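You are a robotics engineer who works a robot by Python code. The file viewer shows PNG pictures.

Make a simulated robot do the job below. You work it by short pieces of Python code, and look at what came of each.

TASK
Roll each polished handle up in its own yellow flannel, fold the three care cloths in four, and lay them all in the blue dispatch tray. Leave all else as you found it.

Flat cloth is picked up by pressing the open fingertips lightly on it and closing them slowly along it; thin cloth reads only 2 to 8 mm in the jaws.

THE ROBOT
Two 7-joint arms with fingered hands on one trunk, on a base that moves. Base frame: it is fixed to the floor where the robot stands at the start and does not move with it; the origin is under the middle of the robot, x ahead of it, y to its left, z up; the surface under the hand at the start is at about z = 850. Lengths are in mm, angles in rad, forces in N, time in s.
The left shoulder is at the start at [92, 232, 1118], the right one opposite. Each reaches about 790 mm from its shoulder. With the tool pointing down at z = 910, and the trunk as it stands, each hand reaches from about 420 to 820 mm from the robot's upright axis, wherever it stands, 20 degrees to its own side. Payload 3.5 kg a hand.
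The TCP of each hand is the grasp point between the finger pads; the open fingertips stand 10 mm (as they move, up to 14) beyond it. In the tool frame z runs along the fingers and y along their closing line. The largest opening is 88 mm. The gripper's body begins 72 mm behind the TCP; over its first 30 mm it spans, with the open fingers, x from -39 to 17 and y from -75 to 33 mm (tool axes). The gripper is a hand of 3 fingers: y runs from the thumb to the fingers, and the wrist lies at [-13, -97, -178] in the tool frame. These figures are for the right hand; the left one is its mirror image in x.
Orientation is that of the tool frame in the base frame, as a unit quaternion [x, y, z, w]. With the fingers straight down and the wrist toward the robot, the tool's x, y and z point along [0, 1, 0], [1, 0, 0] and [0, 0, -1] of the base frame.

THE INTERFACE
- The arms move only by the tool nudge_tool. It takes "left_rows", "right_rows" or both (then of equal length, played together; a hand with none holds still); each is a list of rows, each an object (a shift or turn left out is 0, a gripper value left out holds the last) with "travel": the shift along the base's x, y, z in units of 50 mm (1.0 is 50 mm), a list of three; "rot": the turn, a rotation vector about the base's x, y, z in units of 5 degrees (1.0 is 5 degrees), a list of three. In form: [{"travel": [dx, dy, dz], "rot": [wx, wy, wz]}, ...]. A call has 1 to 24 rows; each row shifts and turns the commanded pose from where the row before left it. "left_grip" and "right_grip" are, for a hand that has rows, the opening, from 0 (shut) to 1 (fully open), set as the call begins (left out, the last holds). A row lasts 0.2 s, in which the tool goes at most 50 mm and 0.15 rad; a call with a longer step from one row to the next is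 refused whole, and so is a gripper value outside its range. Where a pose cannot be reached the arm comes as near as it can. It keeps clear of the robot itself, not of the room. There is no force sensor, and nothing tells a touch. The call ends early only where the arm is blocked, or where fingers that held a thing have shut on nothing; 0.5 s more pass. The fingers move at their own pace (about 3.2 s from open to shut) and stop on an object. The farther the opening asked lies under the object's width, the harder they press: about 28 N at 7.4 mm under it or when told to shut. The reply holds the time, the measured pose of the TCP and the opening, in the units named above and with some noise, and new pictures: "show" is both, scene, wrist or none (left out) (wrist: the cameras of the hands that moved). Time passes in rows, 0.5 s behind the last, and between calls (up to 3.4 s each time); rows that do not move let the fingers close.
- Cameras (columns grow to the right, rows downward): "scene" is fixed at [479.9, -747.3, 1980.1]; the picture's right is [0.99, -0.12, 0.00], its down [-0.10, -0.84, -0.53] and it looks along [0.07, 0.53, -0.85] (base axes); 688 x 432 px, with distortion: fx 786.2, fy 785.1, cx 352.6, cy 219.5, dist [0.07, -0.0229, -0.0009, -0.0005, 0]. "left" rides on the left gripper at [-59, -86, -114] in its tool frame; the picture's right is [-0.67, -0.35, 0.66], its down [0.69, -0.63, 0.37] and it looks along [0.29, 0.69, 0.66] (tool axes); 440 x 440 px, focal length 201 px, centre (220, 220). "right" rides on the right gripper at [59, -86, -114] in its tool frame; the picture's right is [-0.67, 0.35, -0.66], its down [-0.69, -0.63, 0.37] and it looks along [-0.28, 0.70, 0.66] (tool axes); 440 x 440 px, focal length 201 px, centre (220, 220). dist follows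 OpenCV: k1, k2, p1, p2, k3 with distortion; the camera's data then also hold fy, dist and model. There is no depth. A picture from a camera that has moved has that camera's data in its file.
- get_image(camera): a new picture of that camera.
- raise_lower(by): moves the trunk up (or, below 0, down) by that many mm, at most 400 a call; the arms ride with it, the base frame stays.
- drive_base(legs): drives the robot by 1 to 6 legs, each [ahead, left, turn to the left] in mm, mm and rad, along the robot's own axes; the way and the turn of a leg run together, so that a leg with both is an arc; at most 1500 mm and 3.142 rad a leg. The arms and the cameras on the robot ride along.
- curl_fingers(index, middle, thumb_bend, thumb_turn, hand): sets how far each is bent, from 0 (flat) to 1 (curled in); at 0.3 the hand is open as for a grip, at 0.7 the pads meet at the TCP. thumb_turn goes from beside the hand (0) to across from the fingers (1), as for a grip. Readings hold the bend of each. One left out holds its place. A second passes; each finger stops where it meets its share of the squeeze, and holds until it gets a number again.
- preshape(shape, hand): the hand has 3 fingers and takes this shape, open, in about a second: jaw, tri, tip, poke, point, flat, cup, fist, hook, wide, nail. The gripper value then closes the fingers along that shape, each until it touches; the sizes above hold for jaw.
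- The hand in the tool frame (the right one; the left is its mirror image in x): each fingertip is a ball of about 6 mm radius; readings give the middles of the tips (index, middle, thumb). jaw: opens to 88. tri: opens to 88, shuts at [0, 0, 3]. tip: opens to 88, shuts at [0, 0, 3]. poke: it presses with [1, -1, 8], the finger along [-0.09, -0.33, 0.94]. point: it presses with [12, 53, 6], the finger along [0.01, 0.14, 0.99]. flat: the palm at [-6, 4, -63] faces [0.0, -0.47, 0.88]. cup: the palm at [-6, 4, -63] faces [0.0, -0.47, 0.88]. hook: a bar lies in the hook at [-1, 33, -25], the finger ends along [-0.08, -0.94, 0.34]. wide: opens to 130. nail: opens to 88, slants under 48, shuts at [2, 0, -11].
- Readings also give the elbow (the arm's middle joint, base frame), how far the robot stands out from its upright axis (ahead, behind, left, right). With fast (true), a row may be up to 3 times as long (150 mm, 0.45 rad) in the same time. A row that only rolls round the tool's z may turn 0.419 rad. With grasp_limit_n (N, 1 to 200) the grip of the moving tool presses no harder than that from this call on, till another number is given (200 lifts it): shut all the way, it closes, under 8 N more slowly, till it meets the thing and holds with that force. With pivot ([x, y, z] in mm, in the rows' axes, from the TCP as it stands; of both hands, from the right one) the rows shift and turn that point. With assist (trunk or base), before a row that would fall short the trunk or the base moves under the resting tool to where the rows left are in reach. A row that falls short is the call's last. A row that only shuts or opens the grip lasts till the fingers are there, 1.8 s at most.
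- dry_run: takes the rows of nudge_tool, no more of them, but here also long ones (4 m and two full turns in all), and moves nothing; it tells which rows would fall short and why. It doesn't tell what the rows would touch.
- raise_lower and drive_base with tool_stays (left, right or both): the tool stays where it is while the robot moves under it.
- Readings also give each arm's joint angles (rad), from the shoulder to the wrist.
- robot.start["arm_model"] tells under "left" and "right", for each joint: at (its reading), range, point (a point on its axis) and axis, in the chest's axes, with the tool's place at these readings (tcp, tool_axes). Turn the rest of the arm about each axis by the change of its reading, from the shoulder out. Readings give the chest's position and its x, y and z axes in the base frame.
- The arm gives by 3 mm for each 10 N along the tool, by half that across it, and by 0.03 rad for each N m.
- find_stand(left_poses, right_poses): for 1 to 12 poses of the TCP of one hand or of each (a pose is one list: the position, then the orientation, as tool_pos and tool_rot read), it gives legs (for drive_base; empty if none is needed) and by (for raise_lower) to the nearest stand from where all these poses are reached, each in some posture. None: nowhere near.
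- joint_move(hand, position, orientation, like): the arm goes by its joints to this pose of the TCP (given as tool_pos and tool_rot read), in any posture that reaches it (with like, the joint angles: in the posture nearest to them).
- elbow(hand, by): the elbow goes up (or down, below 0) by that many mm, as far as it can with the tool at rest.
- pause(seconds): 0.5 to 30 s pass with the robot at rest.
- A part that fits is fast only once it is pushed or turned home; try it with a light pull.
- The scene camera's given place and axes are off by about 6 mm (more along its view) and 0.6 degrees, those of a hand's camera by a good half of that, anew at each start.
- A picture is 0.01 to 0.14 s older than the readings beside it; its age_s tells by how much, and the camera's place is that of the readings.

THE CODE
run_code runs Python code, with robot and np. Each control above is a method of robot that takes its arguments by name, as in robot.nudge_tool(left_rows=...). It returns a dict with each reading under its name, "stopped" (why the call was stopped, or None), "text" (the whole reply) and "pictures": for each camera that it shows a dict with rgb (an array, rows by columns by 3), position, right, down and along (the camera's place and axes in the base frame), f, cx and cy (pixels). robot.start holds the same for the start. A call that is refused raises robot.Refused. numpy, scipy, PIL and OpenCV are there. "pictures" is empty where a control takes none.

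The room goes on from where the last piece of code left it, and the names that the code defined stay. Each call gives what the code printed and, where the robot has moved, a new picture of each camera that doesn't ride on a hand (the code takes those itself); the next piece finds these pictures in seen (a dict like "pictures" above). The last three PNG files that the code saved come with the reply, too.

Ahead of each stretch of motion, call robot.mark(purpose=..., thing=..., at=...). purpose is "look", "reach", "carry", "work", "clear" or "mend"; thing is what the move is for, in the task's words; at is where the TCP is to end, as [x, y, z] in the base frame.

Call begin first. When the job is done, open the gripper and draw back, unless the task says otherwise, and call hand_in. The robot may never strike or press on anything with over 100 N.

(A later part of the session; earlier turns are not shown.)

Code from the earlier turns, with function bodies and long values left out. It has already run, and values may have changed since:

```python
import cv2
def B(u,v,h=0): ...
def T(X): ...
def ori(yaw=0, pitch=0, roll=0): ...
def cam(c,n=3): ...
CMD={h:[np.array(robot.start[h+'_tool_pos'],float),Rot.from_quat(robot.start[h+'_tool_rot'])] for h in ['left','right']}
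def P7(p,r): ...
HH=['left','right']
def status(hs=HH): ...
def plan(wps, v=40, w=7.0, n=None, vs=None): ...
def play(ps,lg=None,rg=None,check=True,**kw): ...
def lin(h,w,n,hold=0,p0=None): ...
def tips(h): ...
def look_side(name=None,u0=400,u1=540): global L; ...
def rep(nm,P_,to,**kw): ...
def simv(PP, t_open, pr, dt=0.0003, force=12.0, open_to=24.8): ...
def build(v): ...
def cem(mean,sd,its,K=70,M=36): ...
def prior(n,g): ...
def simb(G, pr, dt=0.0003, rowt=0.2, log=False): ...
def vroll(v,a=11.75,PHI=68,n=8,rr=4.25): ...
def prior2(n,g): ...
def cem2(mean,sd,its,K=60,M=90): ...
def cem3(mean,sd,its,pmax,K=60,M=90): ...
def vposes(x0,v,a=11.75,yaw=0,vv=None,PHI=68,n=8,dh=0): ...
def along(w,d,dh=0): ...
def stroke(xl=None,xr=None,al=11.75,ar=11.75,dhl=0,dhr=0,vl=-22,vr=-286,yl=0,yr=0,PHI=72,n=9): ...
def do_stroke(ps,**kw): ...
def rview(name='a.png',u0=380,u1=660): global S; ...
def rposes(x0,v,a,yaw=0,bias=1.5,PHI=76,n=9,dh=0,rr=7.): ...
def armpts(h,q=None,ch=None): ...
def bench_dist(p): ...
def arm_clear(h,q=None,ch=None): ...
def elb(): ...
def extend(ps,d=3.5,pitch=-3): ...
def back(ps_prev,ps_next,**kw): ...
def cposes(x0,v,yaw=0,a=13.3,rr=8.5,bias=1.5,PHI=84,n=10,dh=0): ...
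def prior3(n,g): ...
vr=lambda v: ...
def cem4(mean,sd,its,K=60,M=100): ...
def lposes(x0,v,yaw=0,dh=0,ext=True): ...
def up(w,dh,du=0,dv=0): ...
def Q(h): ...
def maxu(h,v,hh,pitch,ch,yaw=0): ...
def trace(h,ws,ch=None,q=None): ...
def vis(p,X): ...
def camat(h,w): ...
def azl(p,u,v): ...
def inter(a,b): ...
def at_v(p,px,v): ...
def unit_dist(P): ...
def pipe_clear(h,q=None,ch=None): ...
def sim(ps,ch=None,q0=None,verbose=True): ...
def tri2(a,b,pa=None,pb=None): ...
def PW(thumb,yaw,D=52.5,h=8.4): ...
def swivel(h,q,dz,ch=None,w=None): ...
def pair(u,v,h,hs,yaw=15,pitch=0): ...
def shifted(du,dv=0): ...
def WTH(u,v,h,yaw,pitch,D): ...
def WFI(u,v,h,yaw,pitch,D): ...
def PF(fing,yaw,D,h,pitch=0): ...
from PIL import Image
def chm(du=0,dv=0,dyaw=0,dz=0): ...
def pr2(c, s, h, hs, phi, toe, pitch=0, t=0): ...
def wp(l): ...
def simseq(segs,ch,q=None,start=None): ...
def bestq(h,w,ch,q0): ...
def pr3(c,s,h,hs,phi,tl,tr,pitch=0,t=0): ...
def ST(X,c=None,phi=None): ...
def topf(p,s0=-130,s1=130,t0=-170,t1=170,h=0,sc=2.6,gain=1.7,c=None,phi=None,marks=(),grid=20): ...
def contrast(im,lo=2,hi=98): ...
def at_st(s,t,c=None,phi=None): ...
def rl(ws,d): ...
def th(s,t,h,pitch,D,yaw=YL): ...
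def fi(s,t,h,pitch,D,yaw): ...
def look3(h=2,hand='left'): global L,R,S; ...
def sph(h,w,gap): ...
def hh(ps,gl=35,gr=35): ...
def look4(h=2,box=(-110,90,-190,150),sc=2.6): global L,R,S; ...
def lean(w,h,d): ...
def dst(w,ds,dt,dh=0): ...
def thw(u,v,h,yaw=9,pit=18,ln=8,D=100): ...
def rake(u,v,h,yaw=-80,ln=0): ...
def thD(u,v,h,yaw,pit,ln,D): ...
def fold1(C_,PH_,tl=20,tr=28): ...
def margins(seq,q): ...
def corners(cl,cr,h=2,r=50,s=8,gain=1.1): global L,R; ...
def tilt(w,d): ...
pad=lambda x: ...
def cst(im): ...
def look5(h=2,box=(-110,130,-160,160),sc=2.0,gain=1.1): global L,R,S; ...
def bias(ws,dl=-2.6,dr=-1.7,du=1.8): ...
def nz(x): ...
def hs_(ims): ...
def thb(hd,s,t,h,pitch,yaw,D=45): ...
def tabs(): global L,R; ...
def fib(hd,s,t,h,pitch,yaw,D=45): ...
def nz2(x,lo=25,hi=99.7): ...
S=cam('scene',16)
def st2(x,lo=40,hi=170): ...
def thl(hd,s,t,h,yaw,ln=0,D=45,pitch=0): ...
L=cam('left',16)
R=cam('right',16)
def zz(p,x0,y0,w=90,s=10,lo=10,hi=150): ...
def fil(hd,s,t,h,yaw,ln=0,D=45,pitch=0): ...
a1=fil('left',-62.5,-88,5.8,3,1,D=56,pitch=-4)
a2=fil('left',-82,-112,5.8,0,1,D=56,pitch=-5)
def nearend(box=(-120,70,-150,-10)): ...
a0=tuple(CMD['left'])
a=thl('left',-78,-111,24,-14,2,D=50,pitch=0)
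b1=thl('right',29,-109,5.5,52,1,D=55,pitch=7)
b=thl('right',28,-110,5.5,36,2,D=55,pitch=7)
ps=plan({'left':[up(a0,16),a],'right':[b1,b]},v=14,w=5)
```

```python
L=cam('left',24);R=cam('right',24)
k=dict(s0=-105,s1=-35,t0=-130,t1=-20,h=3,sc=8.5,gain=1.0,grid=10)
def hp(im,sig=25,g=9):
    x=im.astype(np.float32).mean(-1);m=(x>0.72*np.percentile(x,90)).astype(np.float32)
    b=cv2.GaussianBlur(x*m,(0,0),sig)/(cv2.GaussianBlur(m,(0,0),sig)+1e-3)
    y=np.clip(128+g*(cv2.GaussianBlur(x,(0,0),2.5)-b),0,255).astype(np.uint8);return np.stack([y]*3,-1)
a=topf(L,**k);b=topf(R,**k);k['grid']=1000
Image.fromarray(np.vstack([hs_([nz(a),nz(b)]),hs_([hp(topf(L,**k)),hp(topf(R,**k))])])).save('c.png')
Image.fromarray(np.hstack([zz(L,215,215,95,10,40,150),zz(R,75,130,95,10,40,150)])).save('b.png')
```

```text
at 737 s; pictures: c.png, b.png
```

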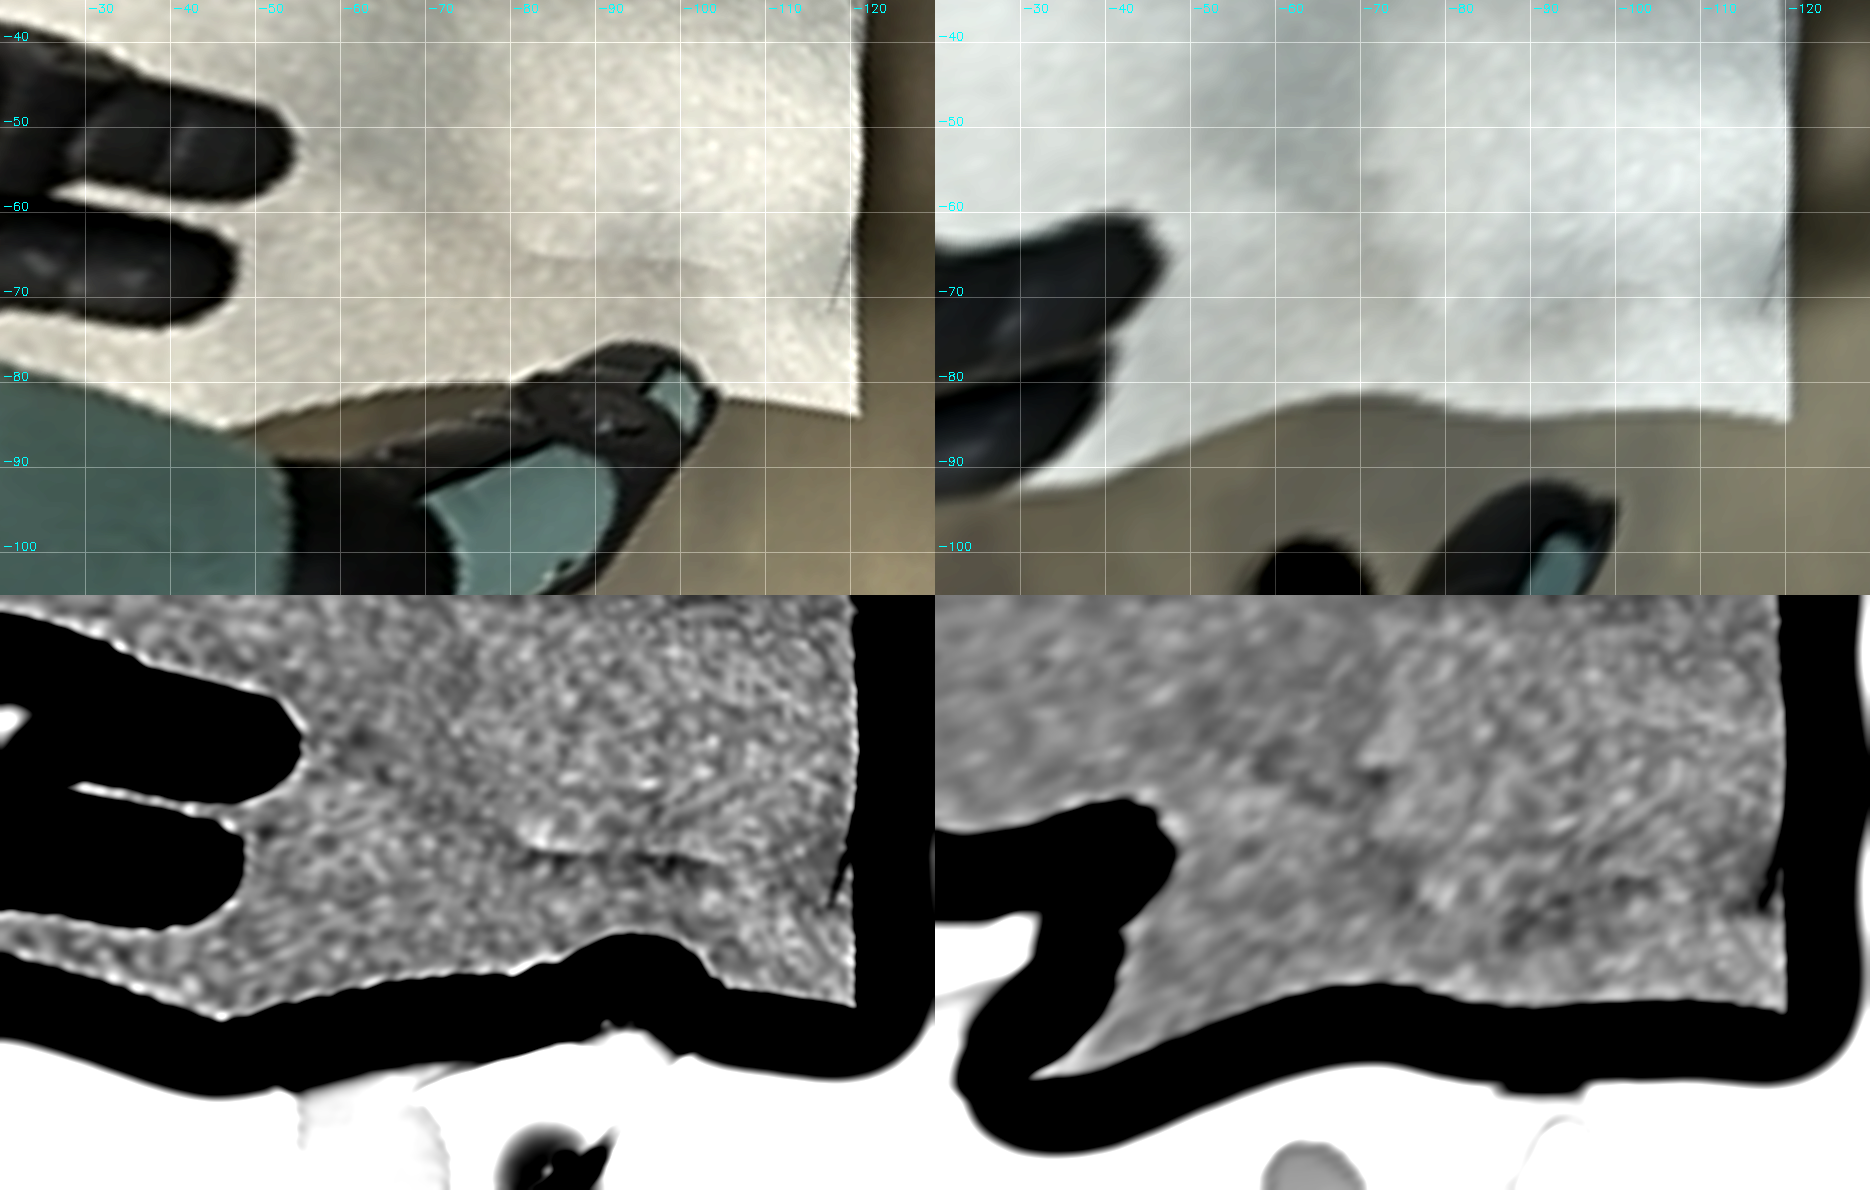

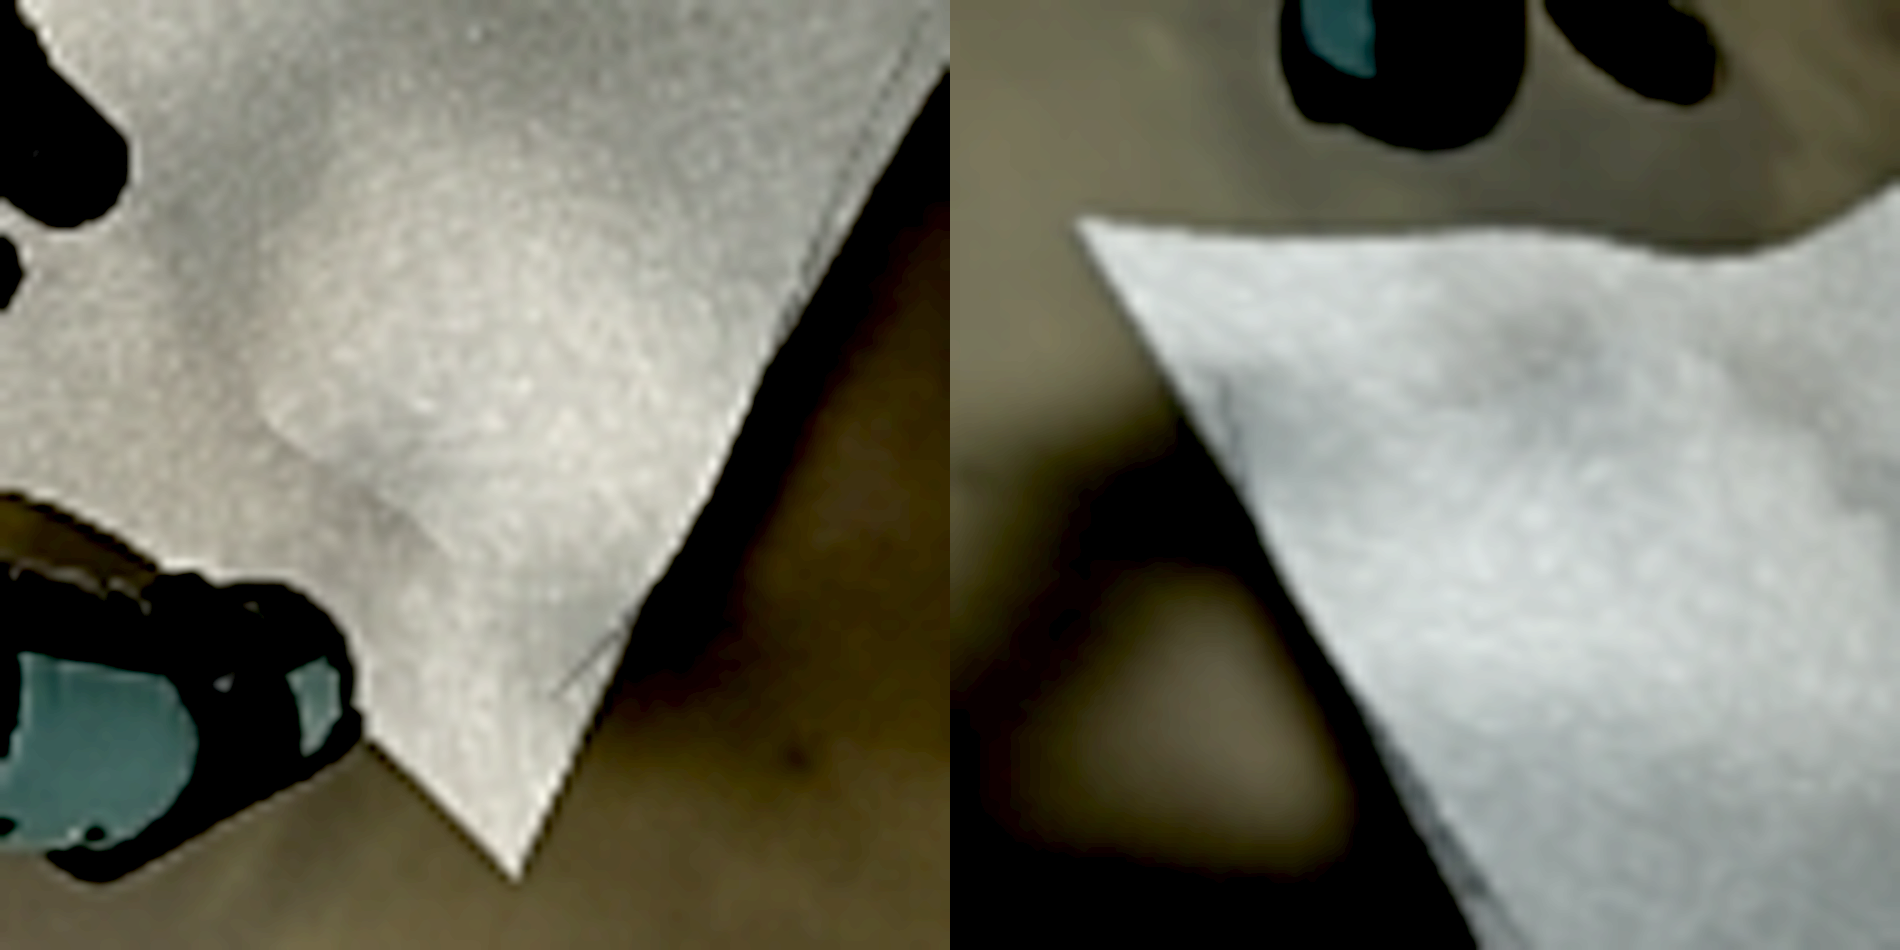

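```python
a=thl('left',-77,-112,3.9,-20,1.5,D=50,pitch=0);b=thl('right',28,-110,4.6,34,1.5,D=55,pitch=-0.5)
ps=plan({'left':[a],'right':[b]},v=8,w=4)
print(hh(ps,37,42));sim(ps)
robot.mark(purpose='reach',thing='white care cloth (near end corners)',at=[float(x) for x in a[0]])
play(ps)
status()
print([ST(t) for hd in HH for t in tips(hd)])
nearend()
```

```text
(np.float64(16.3), 3, 5, 5)
left 4 err 0 margin 0.61 bench 119 pipe 577 dq 0.08 q [ 0.9   0.3  -1.07  1.88  0.88 -1.85  1.67] elbow [302.  64. 122.]
right 4 err 0 margin 0.35 bench 176 pipe 132 dq 0.07 q [ 1.22  1.14 -1.51  2.12  0.91 -0.9   1.28] elbow [ 288. -656.  294.]
left uvh [ 427.8 -260.9    9.8] err [-2.1  1.8  6. ] rot err [ 0.1 -0.5 -0. ] gap 37.4 bend [0.54, 0.54, 0.53, 1.0] 
     tips [[449.4, -275.1, 6.7], [453.6, -260.0, 6.5], [404.2, -252.6, 7.6]] q [0.901, 0.305, -1.066, 1.918, 0.895, -1.894, 1.696]
right uvh [ 451.  -340.1   10.1] err [-1.9  0.5  4.9] rot err [ 0.1 -0.3  0.1] gap 44.0 bend [0.51, 0.51, 0.5, 1.0] 
     tips [[470.3, -320.6, 6.7], [479.0, -332.4, 7.4], [426.8, -356.4, 7.6]] q [1.232, 1.15, -1.513, 2.152, 0.901, -0.906, 1.307]
[array([-53. , -69. ,   6.6]), array([ -77.4, -112.1,    7.6]), array([  9.5, -58.6,   7.1]), array([  28.8, -111.7,    7.6])]
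at 738 s; pictures: scene, c.png, b.png, a.png
```

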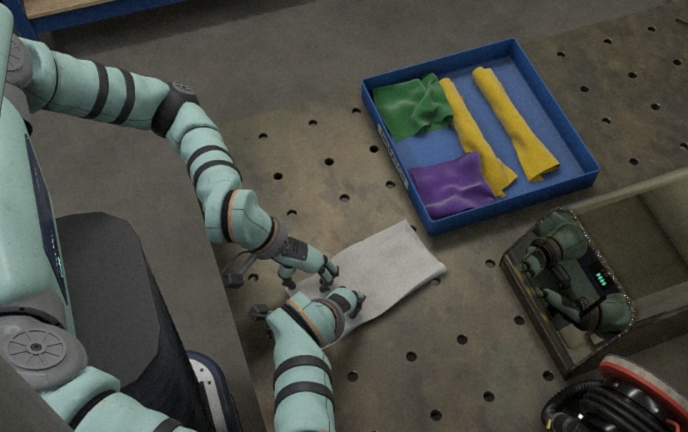

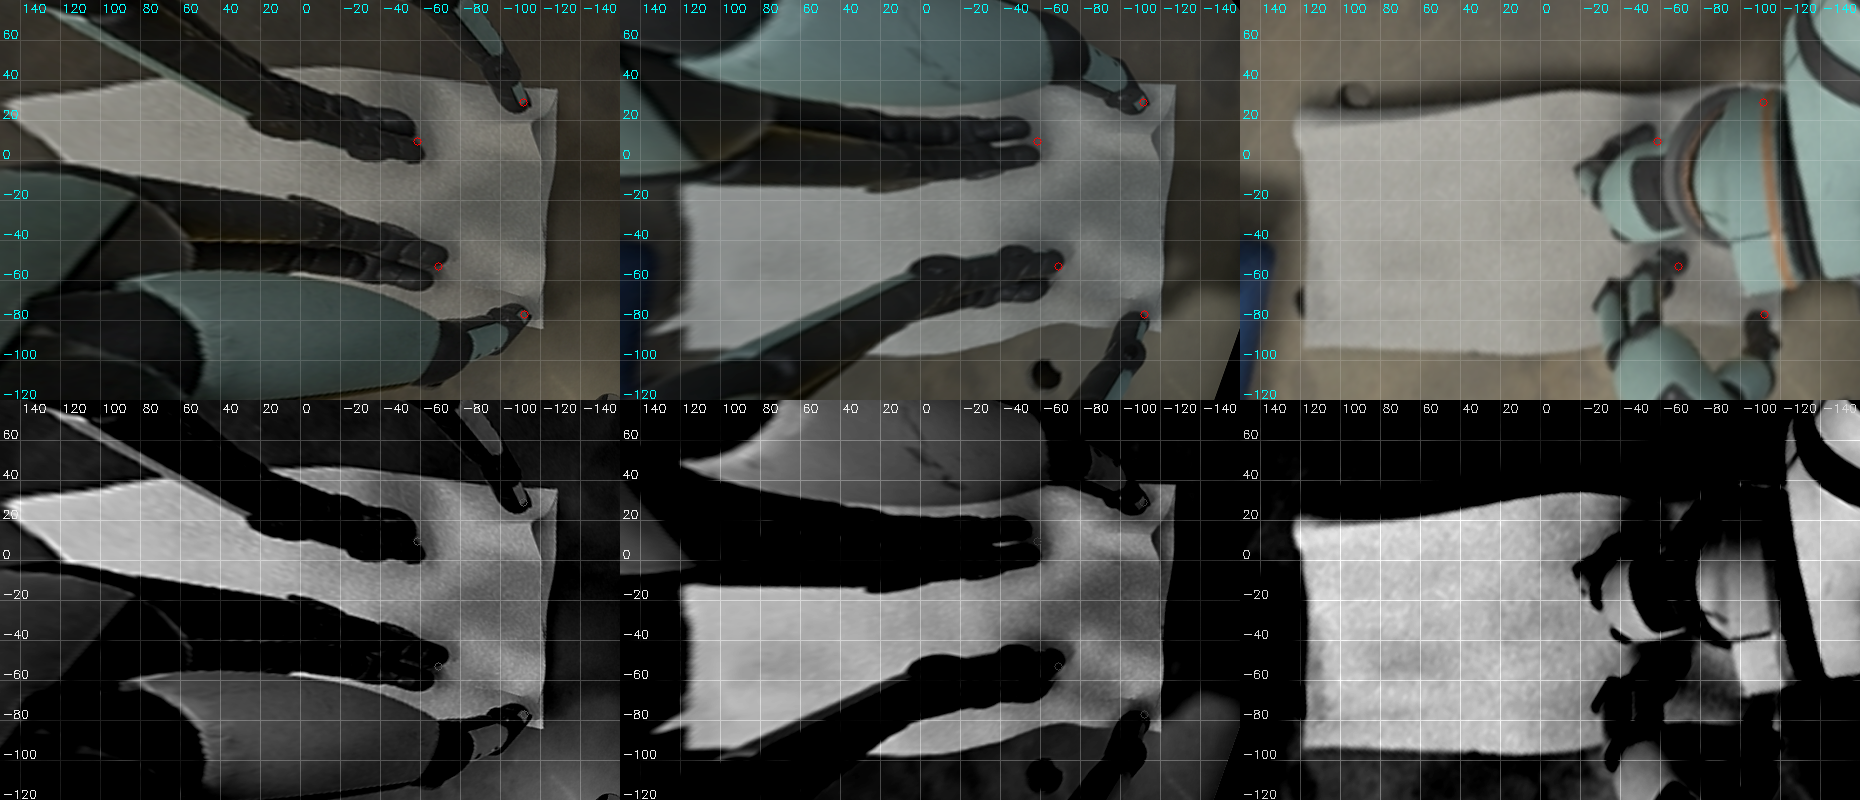

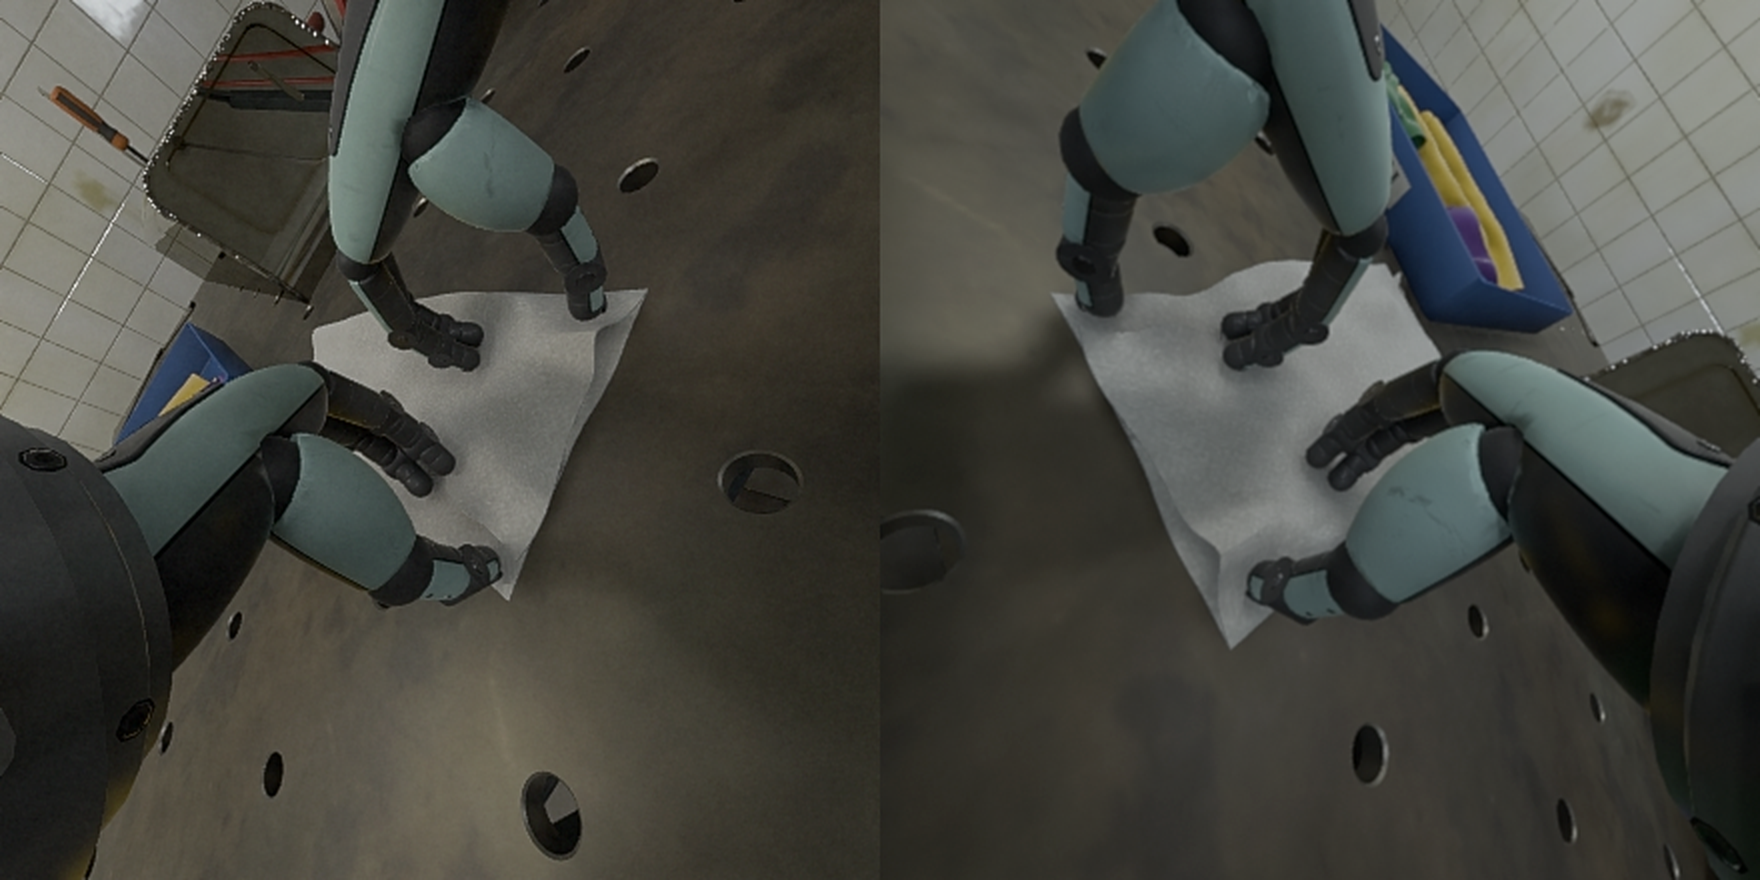

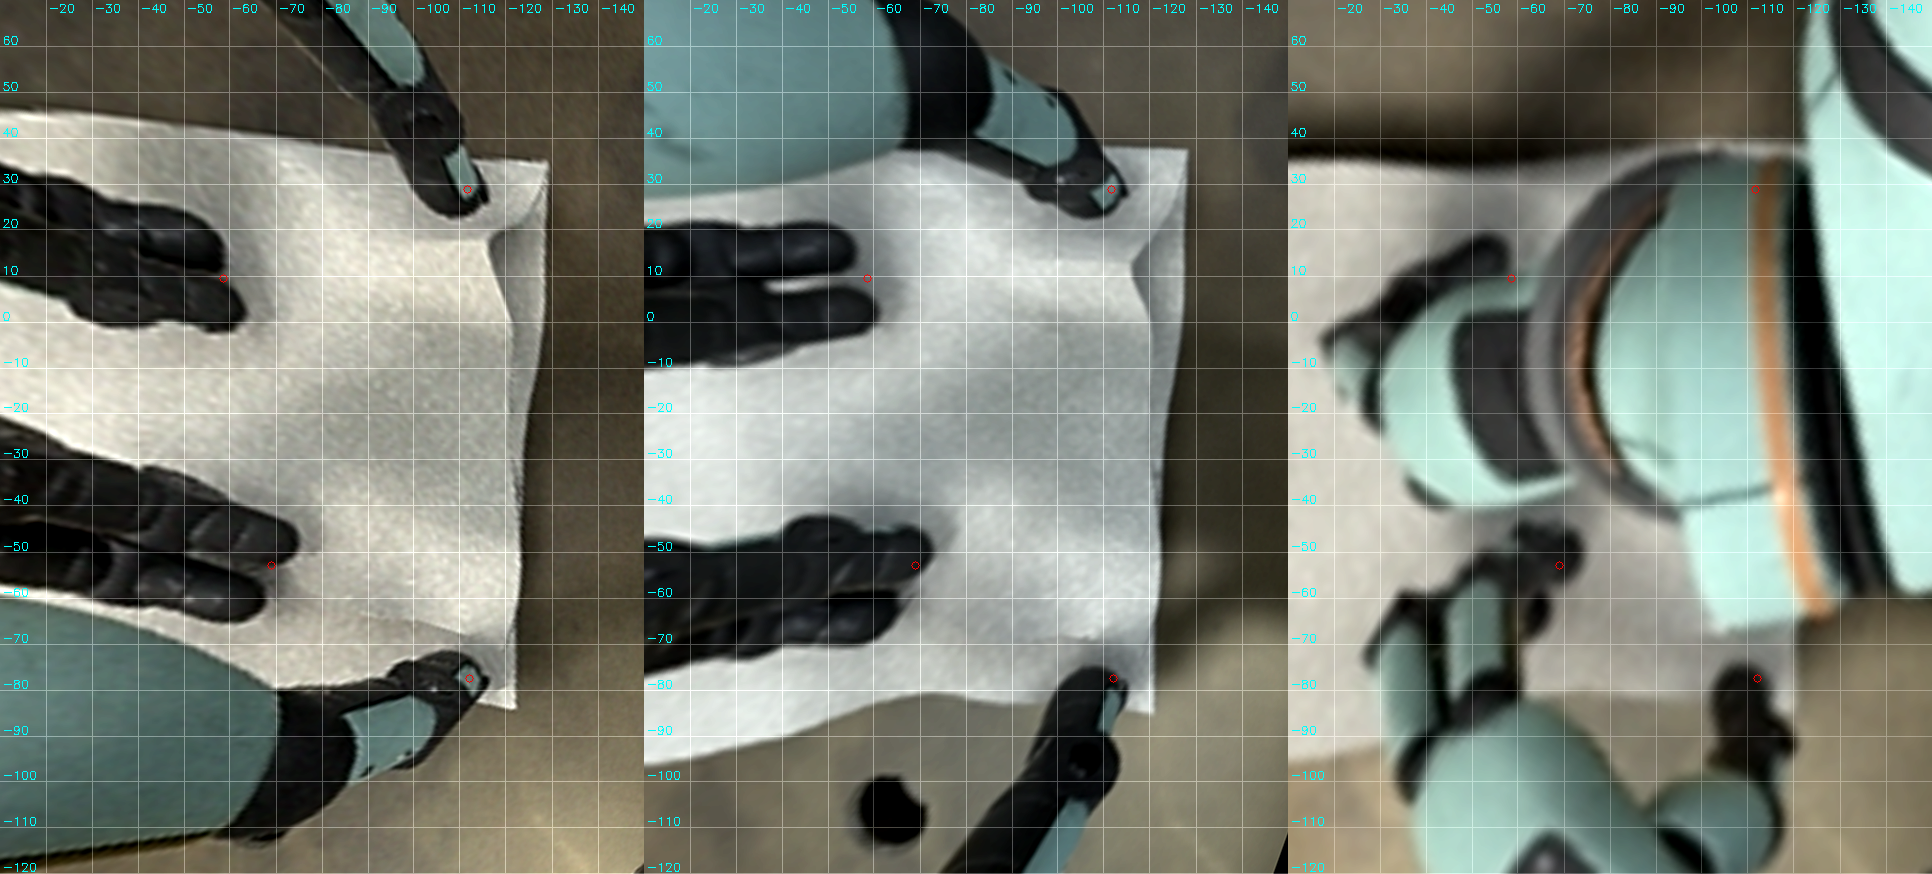

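```python
a0=tuple(CMD['left']);b0=tuple(CMD['right'])
a=tilt(along(up(a0,-0.6),3),0.6);b=along(up(b0,-1.0),1)
print([T(w[0]+w[1].apply([0,-25,2])).round(1) for w in (a0,a)])
ps={'left':lin('left',a,4,1),'right':lin('right',b,4,1)}
robot.mark(purpose='reach',thing='white care cloth (pinch near corners)',at=[float(x) for x in a[0]])
play(ps,19,22,grasp_limit_n=20)
status()
print([ST(t) for hd in HH for t in tips(hd)])
nearend()
```

```text
[array([ 406.4, -254.2,    1.8]), array([ 409.3, -255.2,    0.9])]
left uvh [ 430.2 -262.     8.3] err [-2.5  1.7  5.1] rot err [ 0.  -0.2 -0.1] gap 13.4 bend [0.7, 0.68, 0.66, 1.0] 
     tips [[436.3, -269.4, 6.6], [442.8, -257.3, 7.4], [427.0, -261.1, 9.6]] q [0.902, 0.307, -1.07, 1.908, 0.881, -1.869, 1.684]
right uvh [ 451.6 -339.    10. ] err [-2.1  1.   5.8] rot err [ 0.1 -0.5  0.1] gap 42.2 bend [0.51, 0.52, 0.51, 1.0] 
     tips [[470.9, -319.5, 6.7], [478.4, -332.1, 6.5], [429.3, -354.0, 8.4]] q [1.232, 1.147, -1.511, 2.15, 0.899, -0.906, 1.309]
[array([-59.6, -79.8,   7. ]), array([-64.3, -91.6,   9.6]), array([  8.9, -58.5,   6.6]), array([  26.9, -108.7,    8.4])]
at 740 s; pictures: scene, c.png, b.png, a.png
```

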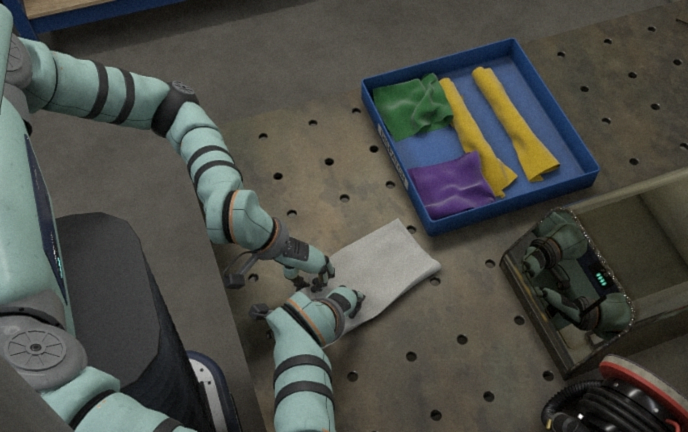

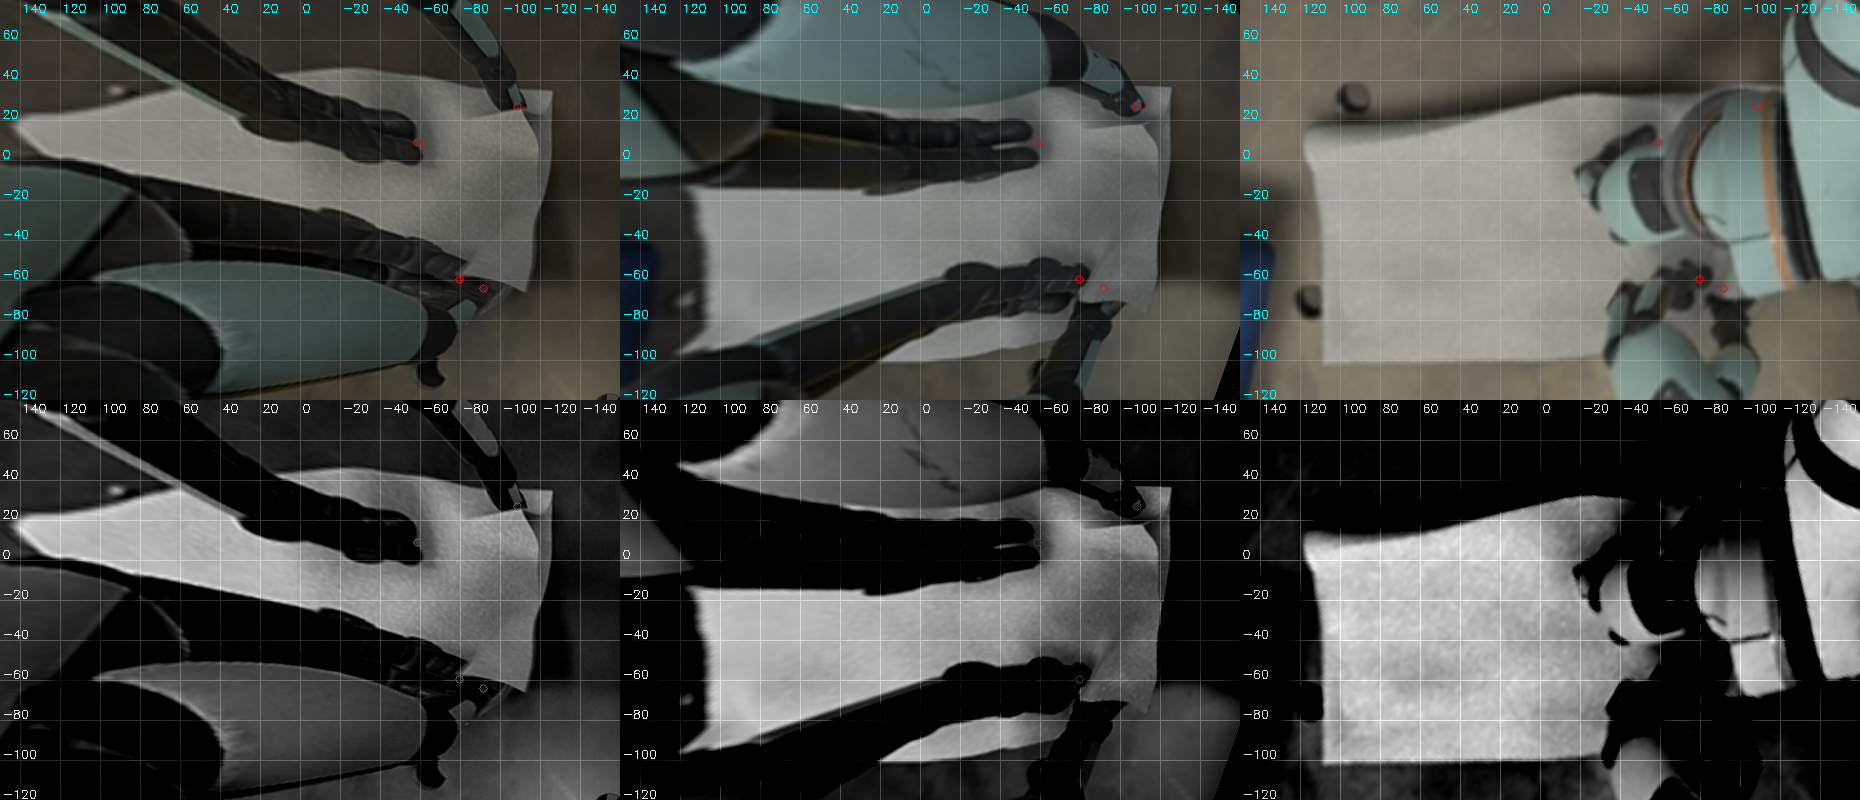

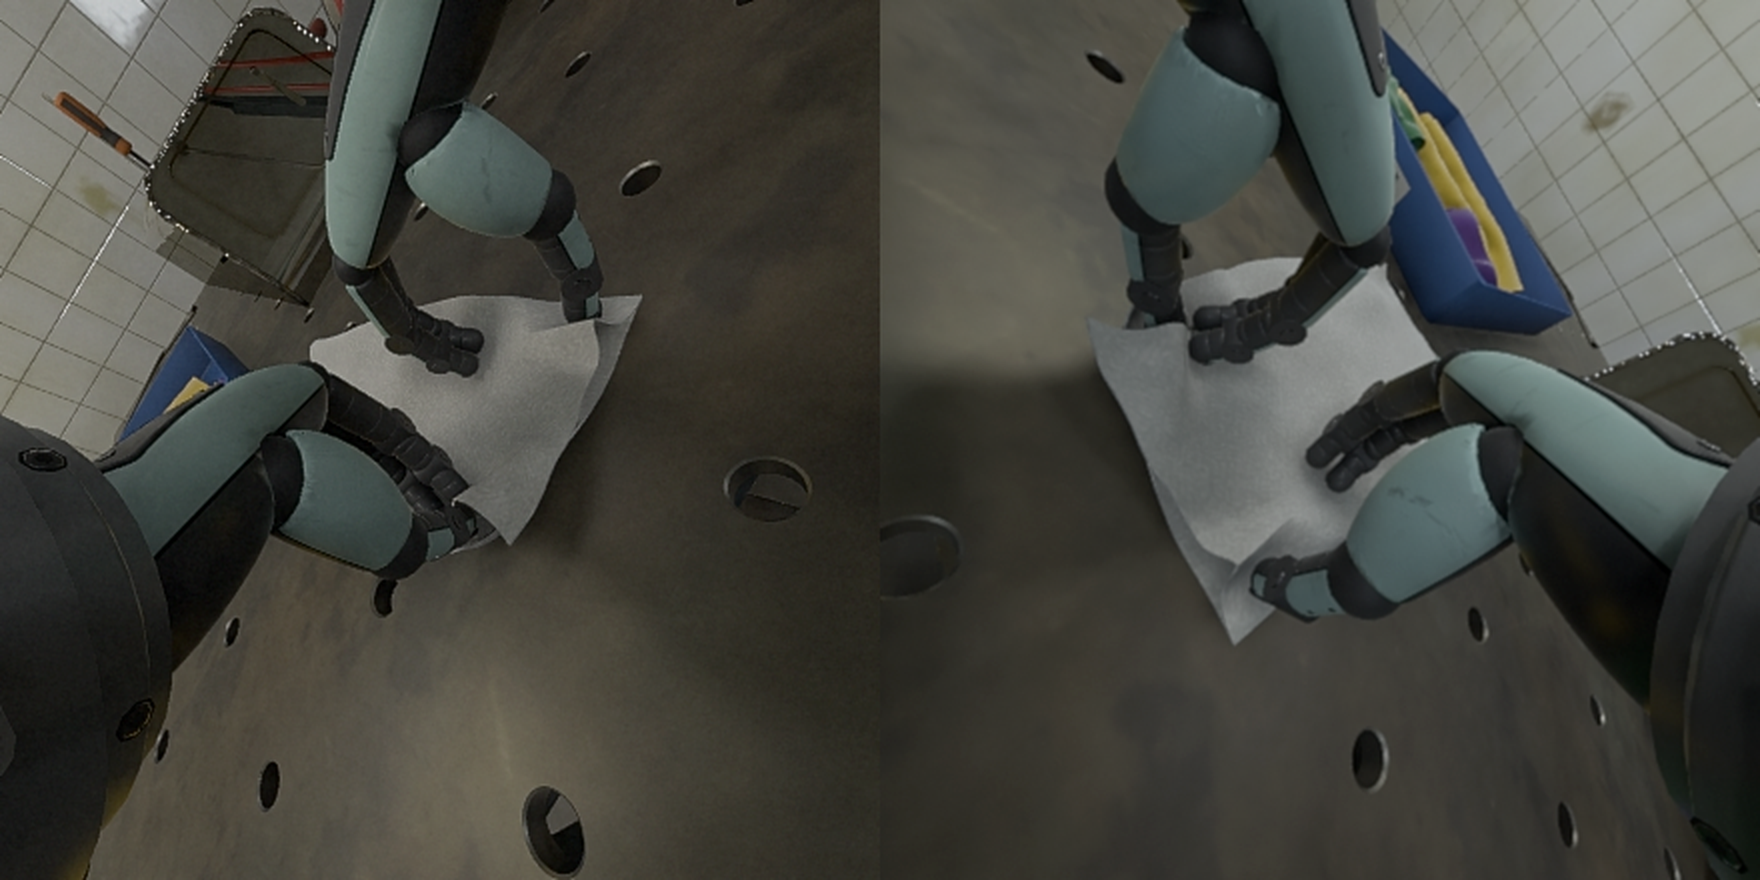

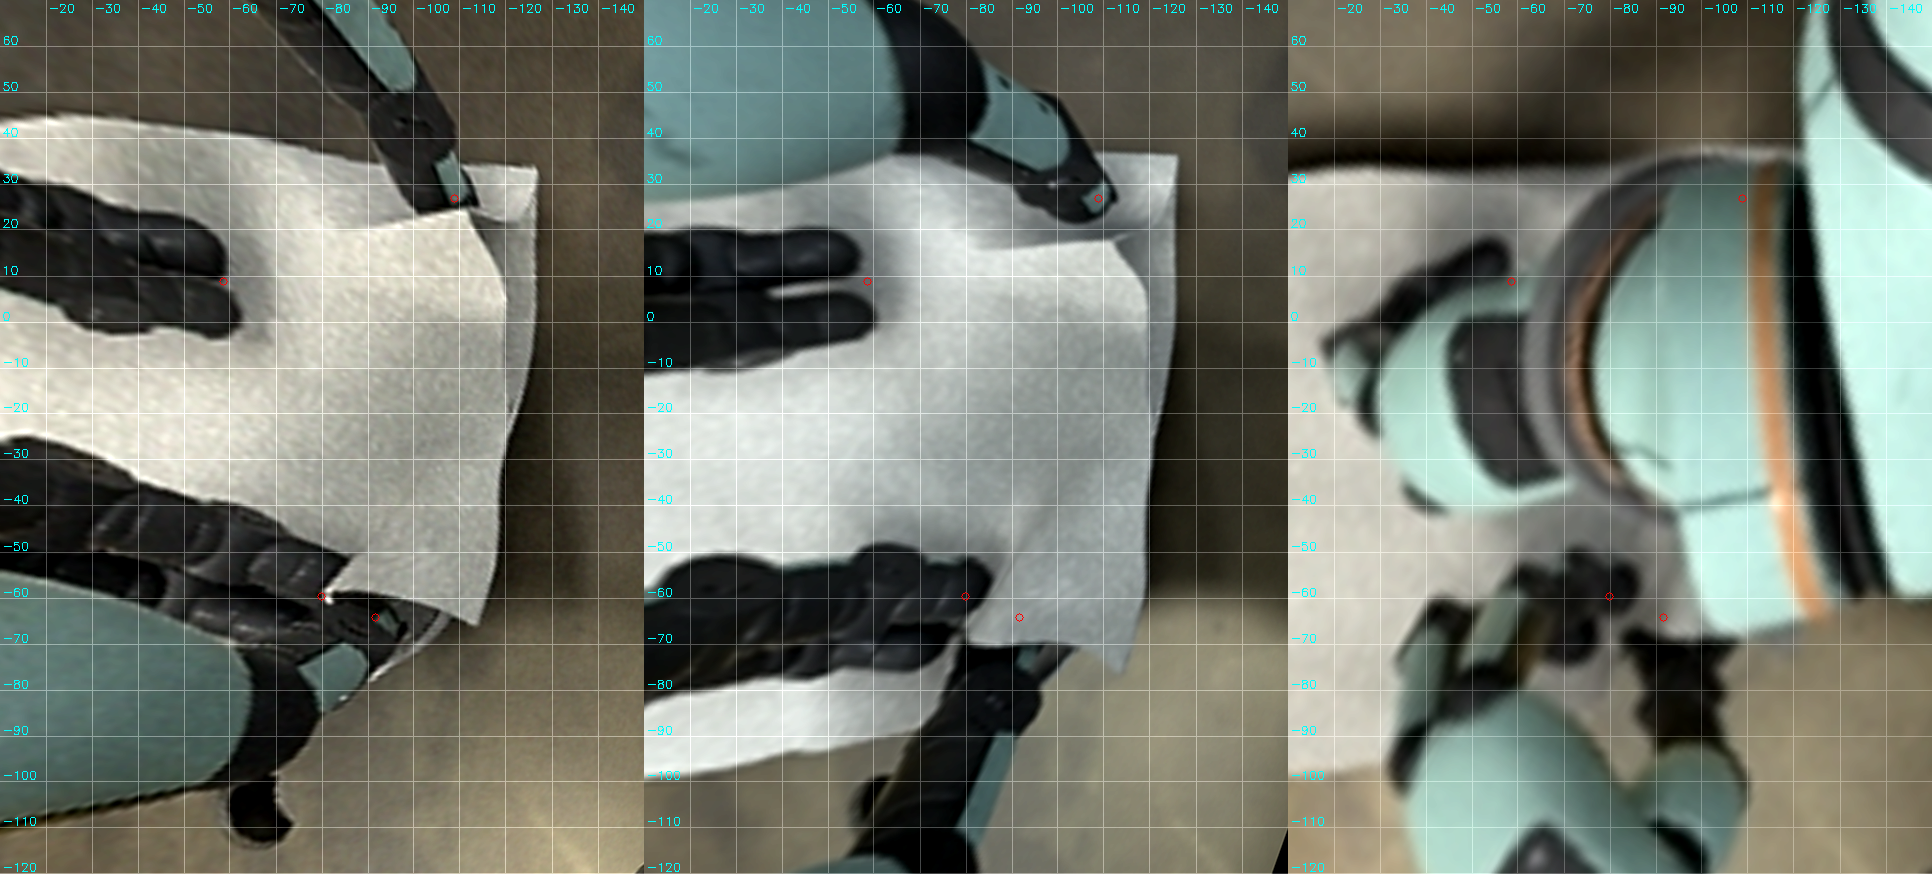

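```python
a0=tuple(CMD['left']);b0=tuple(CMD['right'])
a=up(a0,0.5);b=along(up(b0,0.3),2)
ps={'left':lin('left',a,4,4),'right':lin('right',b,6,2)}
robot.mark(purpose='reach',thing='white care cloth (pinch near corners)',at=[float(x) for x in b[0]])
play(ps,0,0,grasp_limit_n=22)
status()
print([ST(t) for hd in HH for t in tips(hd)])
nearend()
```

```text
left uvh [ 430.4 -262.6    9.2] err [-2.4  1.1  5.5] rot err [-0.2 -0.3 -0.2] gap 3.0 bend [0.71, 0.71, 0.69, 1.0] 
     tips [[433.0, -268.8, 6.0], [438.2, -255.3, 7.6], [428.2, -262.6, 8.7]] q [0.904, 0.307, -1.068, 1.909, 0.881, -1.868, 1.684]
right uvh [ 452.9 -338.2   10.5] err [-2.4  0.6  6. ] rot err [ 0.2 -0.4 -0.1] gap 41.9 bend [0.51, 0.51, 0.51, 1.0] 
     tips [[472.3, -318.9, 7.2], [479.7, -331.5, 6.9], [430.9, -353.4, 7.5]] q [1.236, 1.141, -1.511, 2.143, 0.906, -0.909, 1.311]
[array([-61.6, -83.4,   6.8]), array([-62.6, -90.8,   8.7]), array([  8.5, -57. ,   7.1]), array([  26.7, -107. ,    7.5])]
at 747 s; pictures: scene, c.png, b.png, a.png
```

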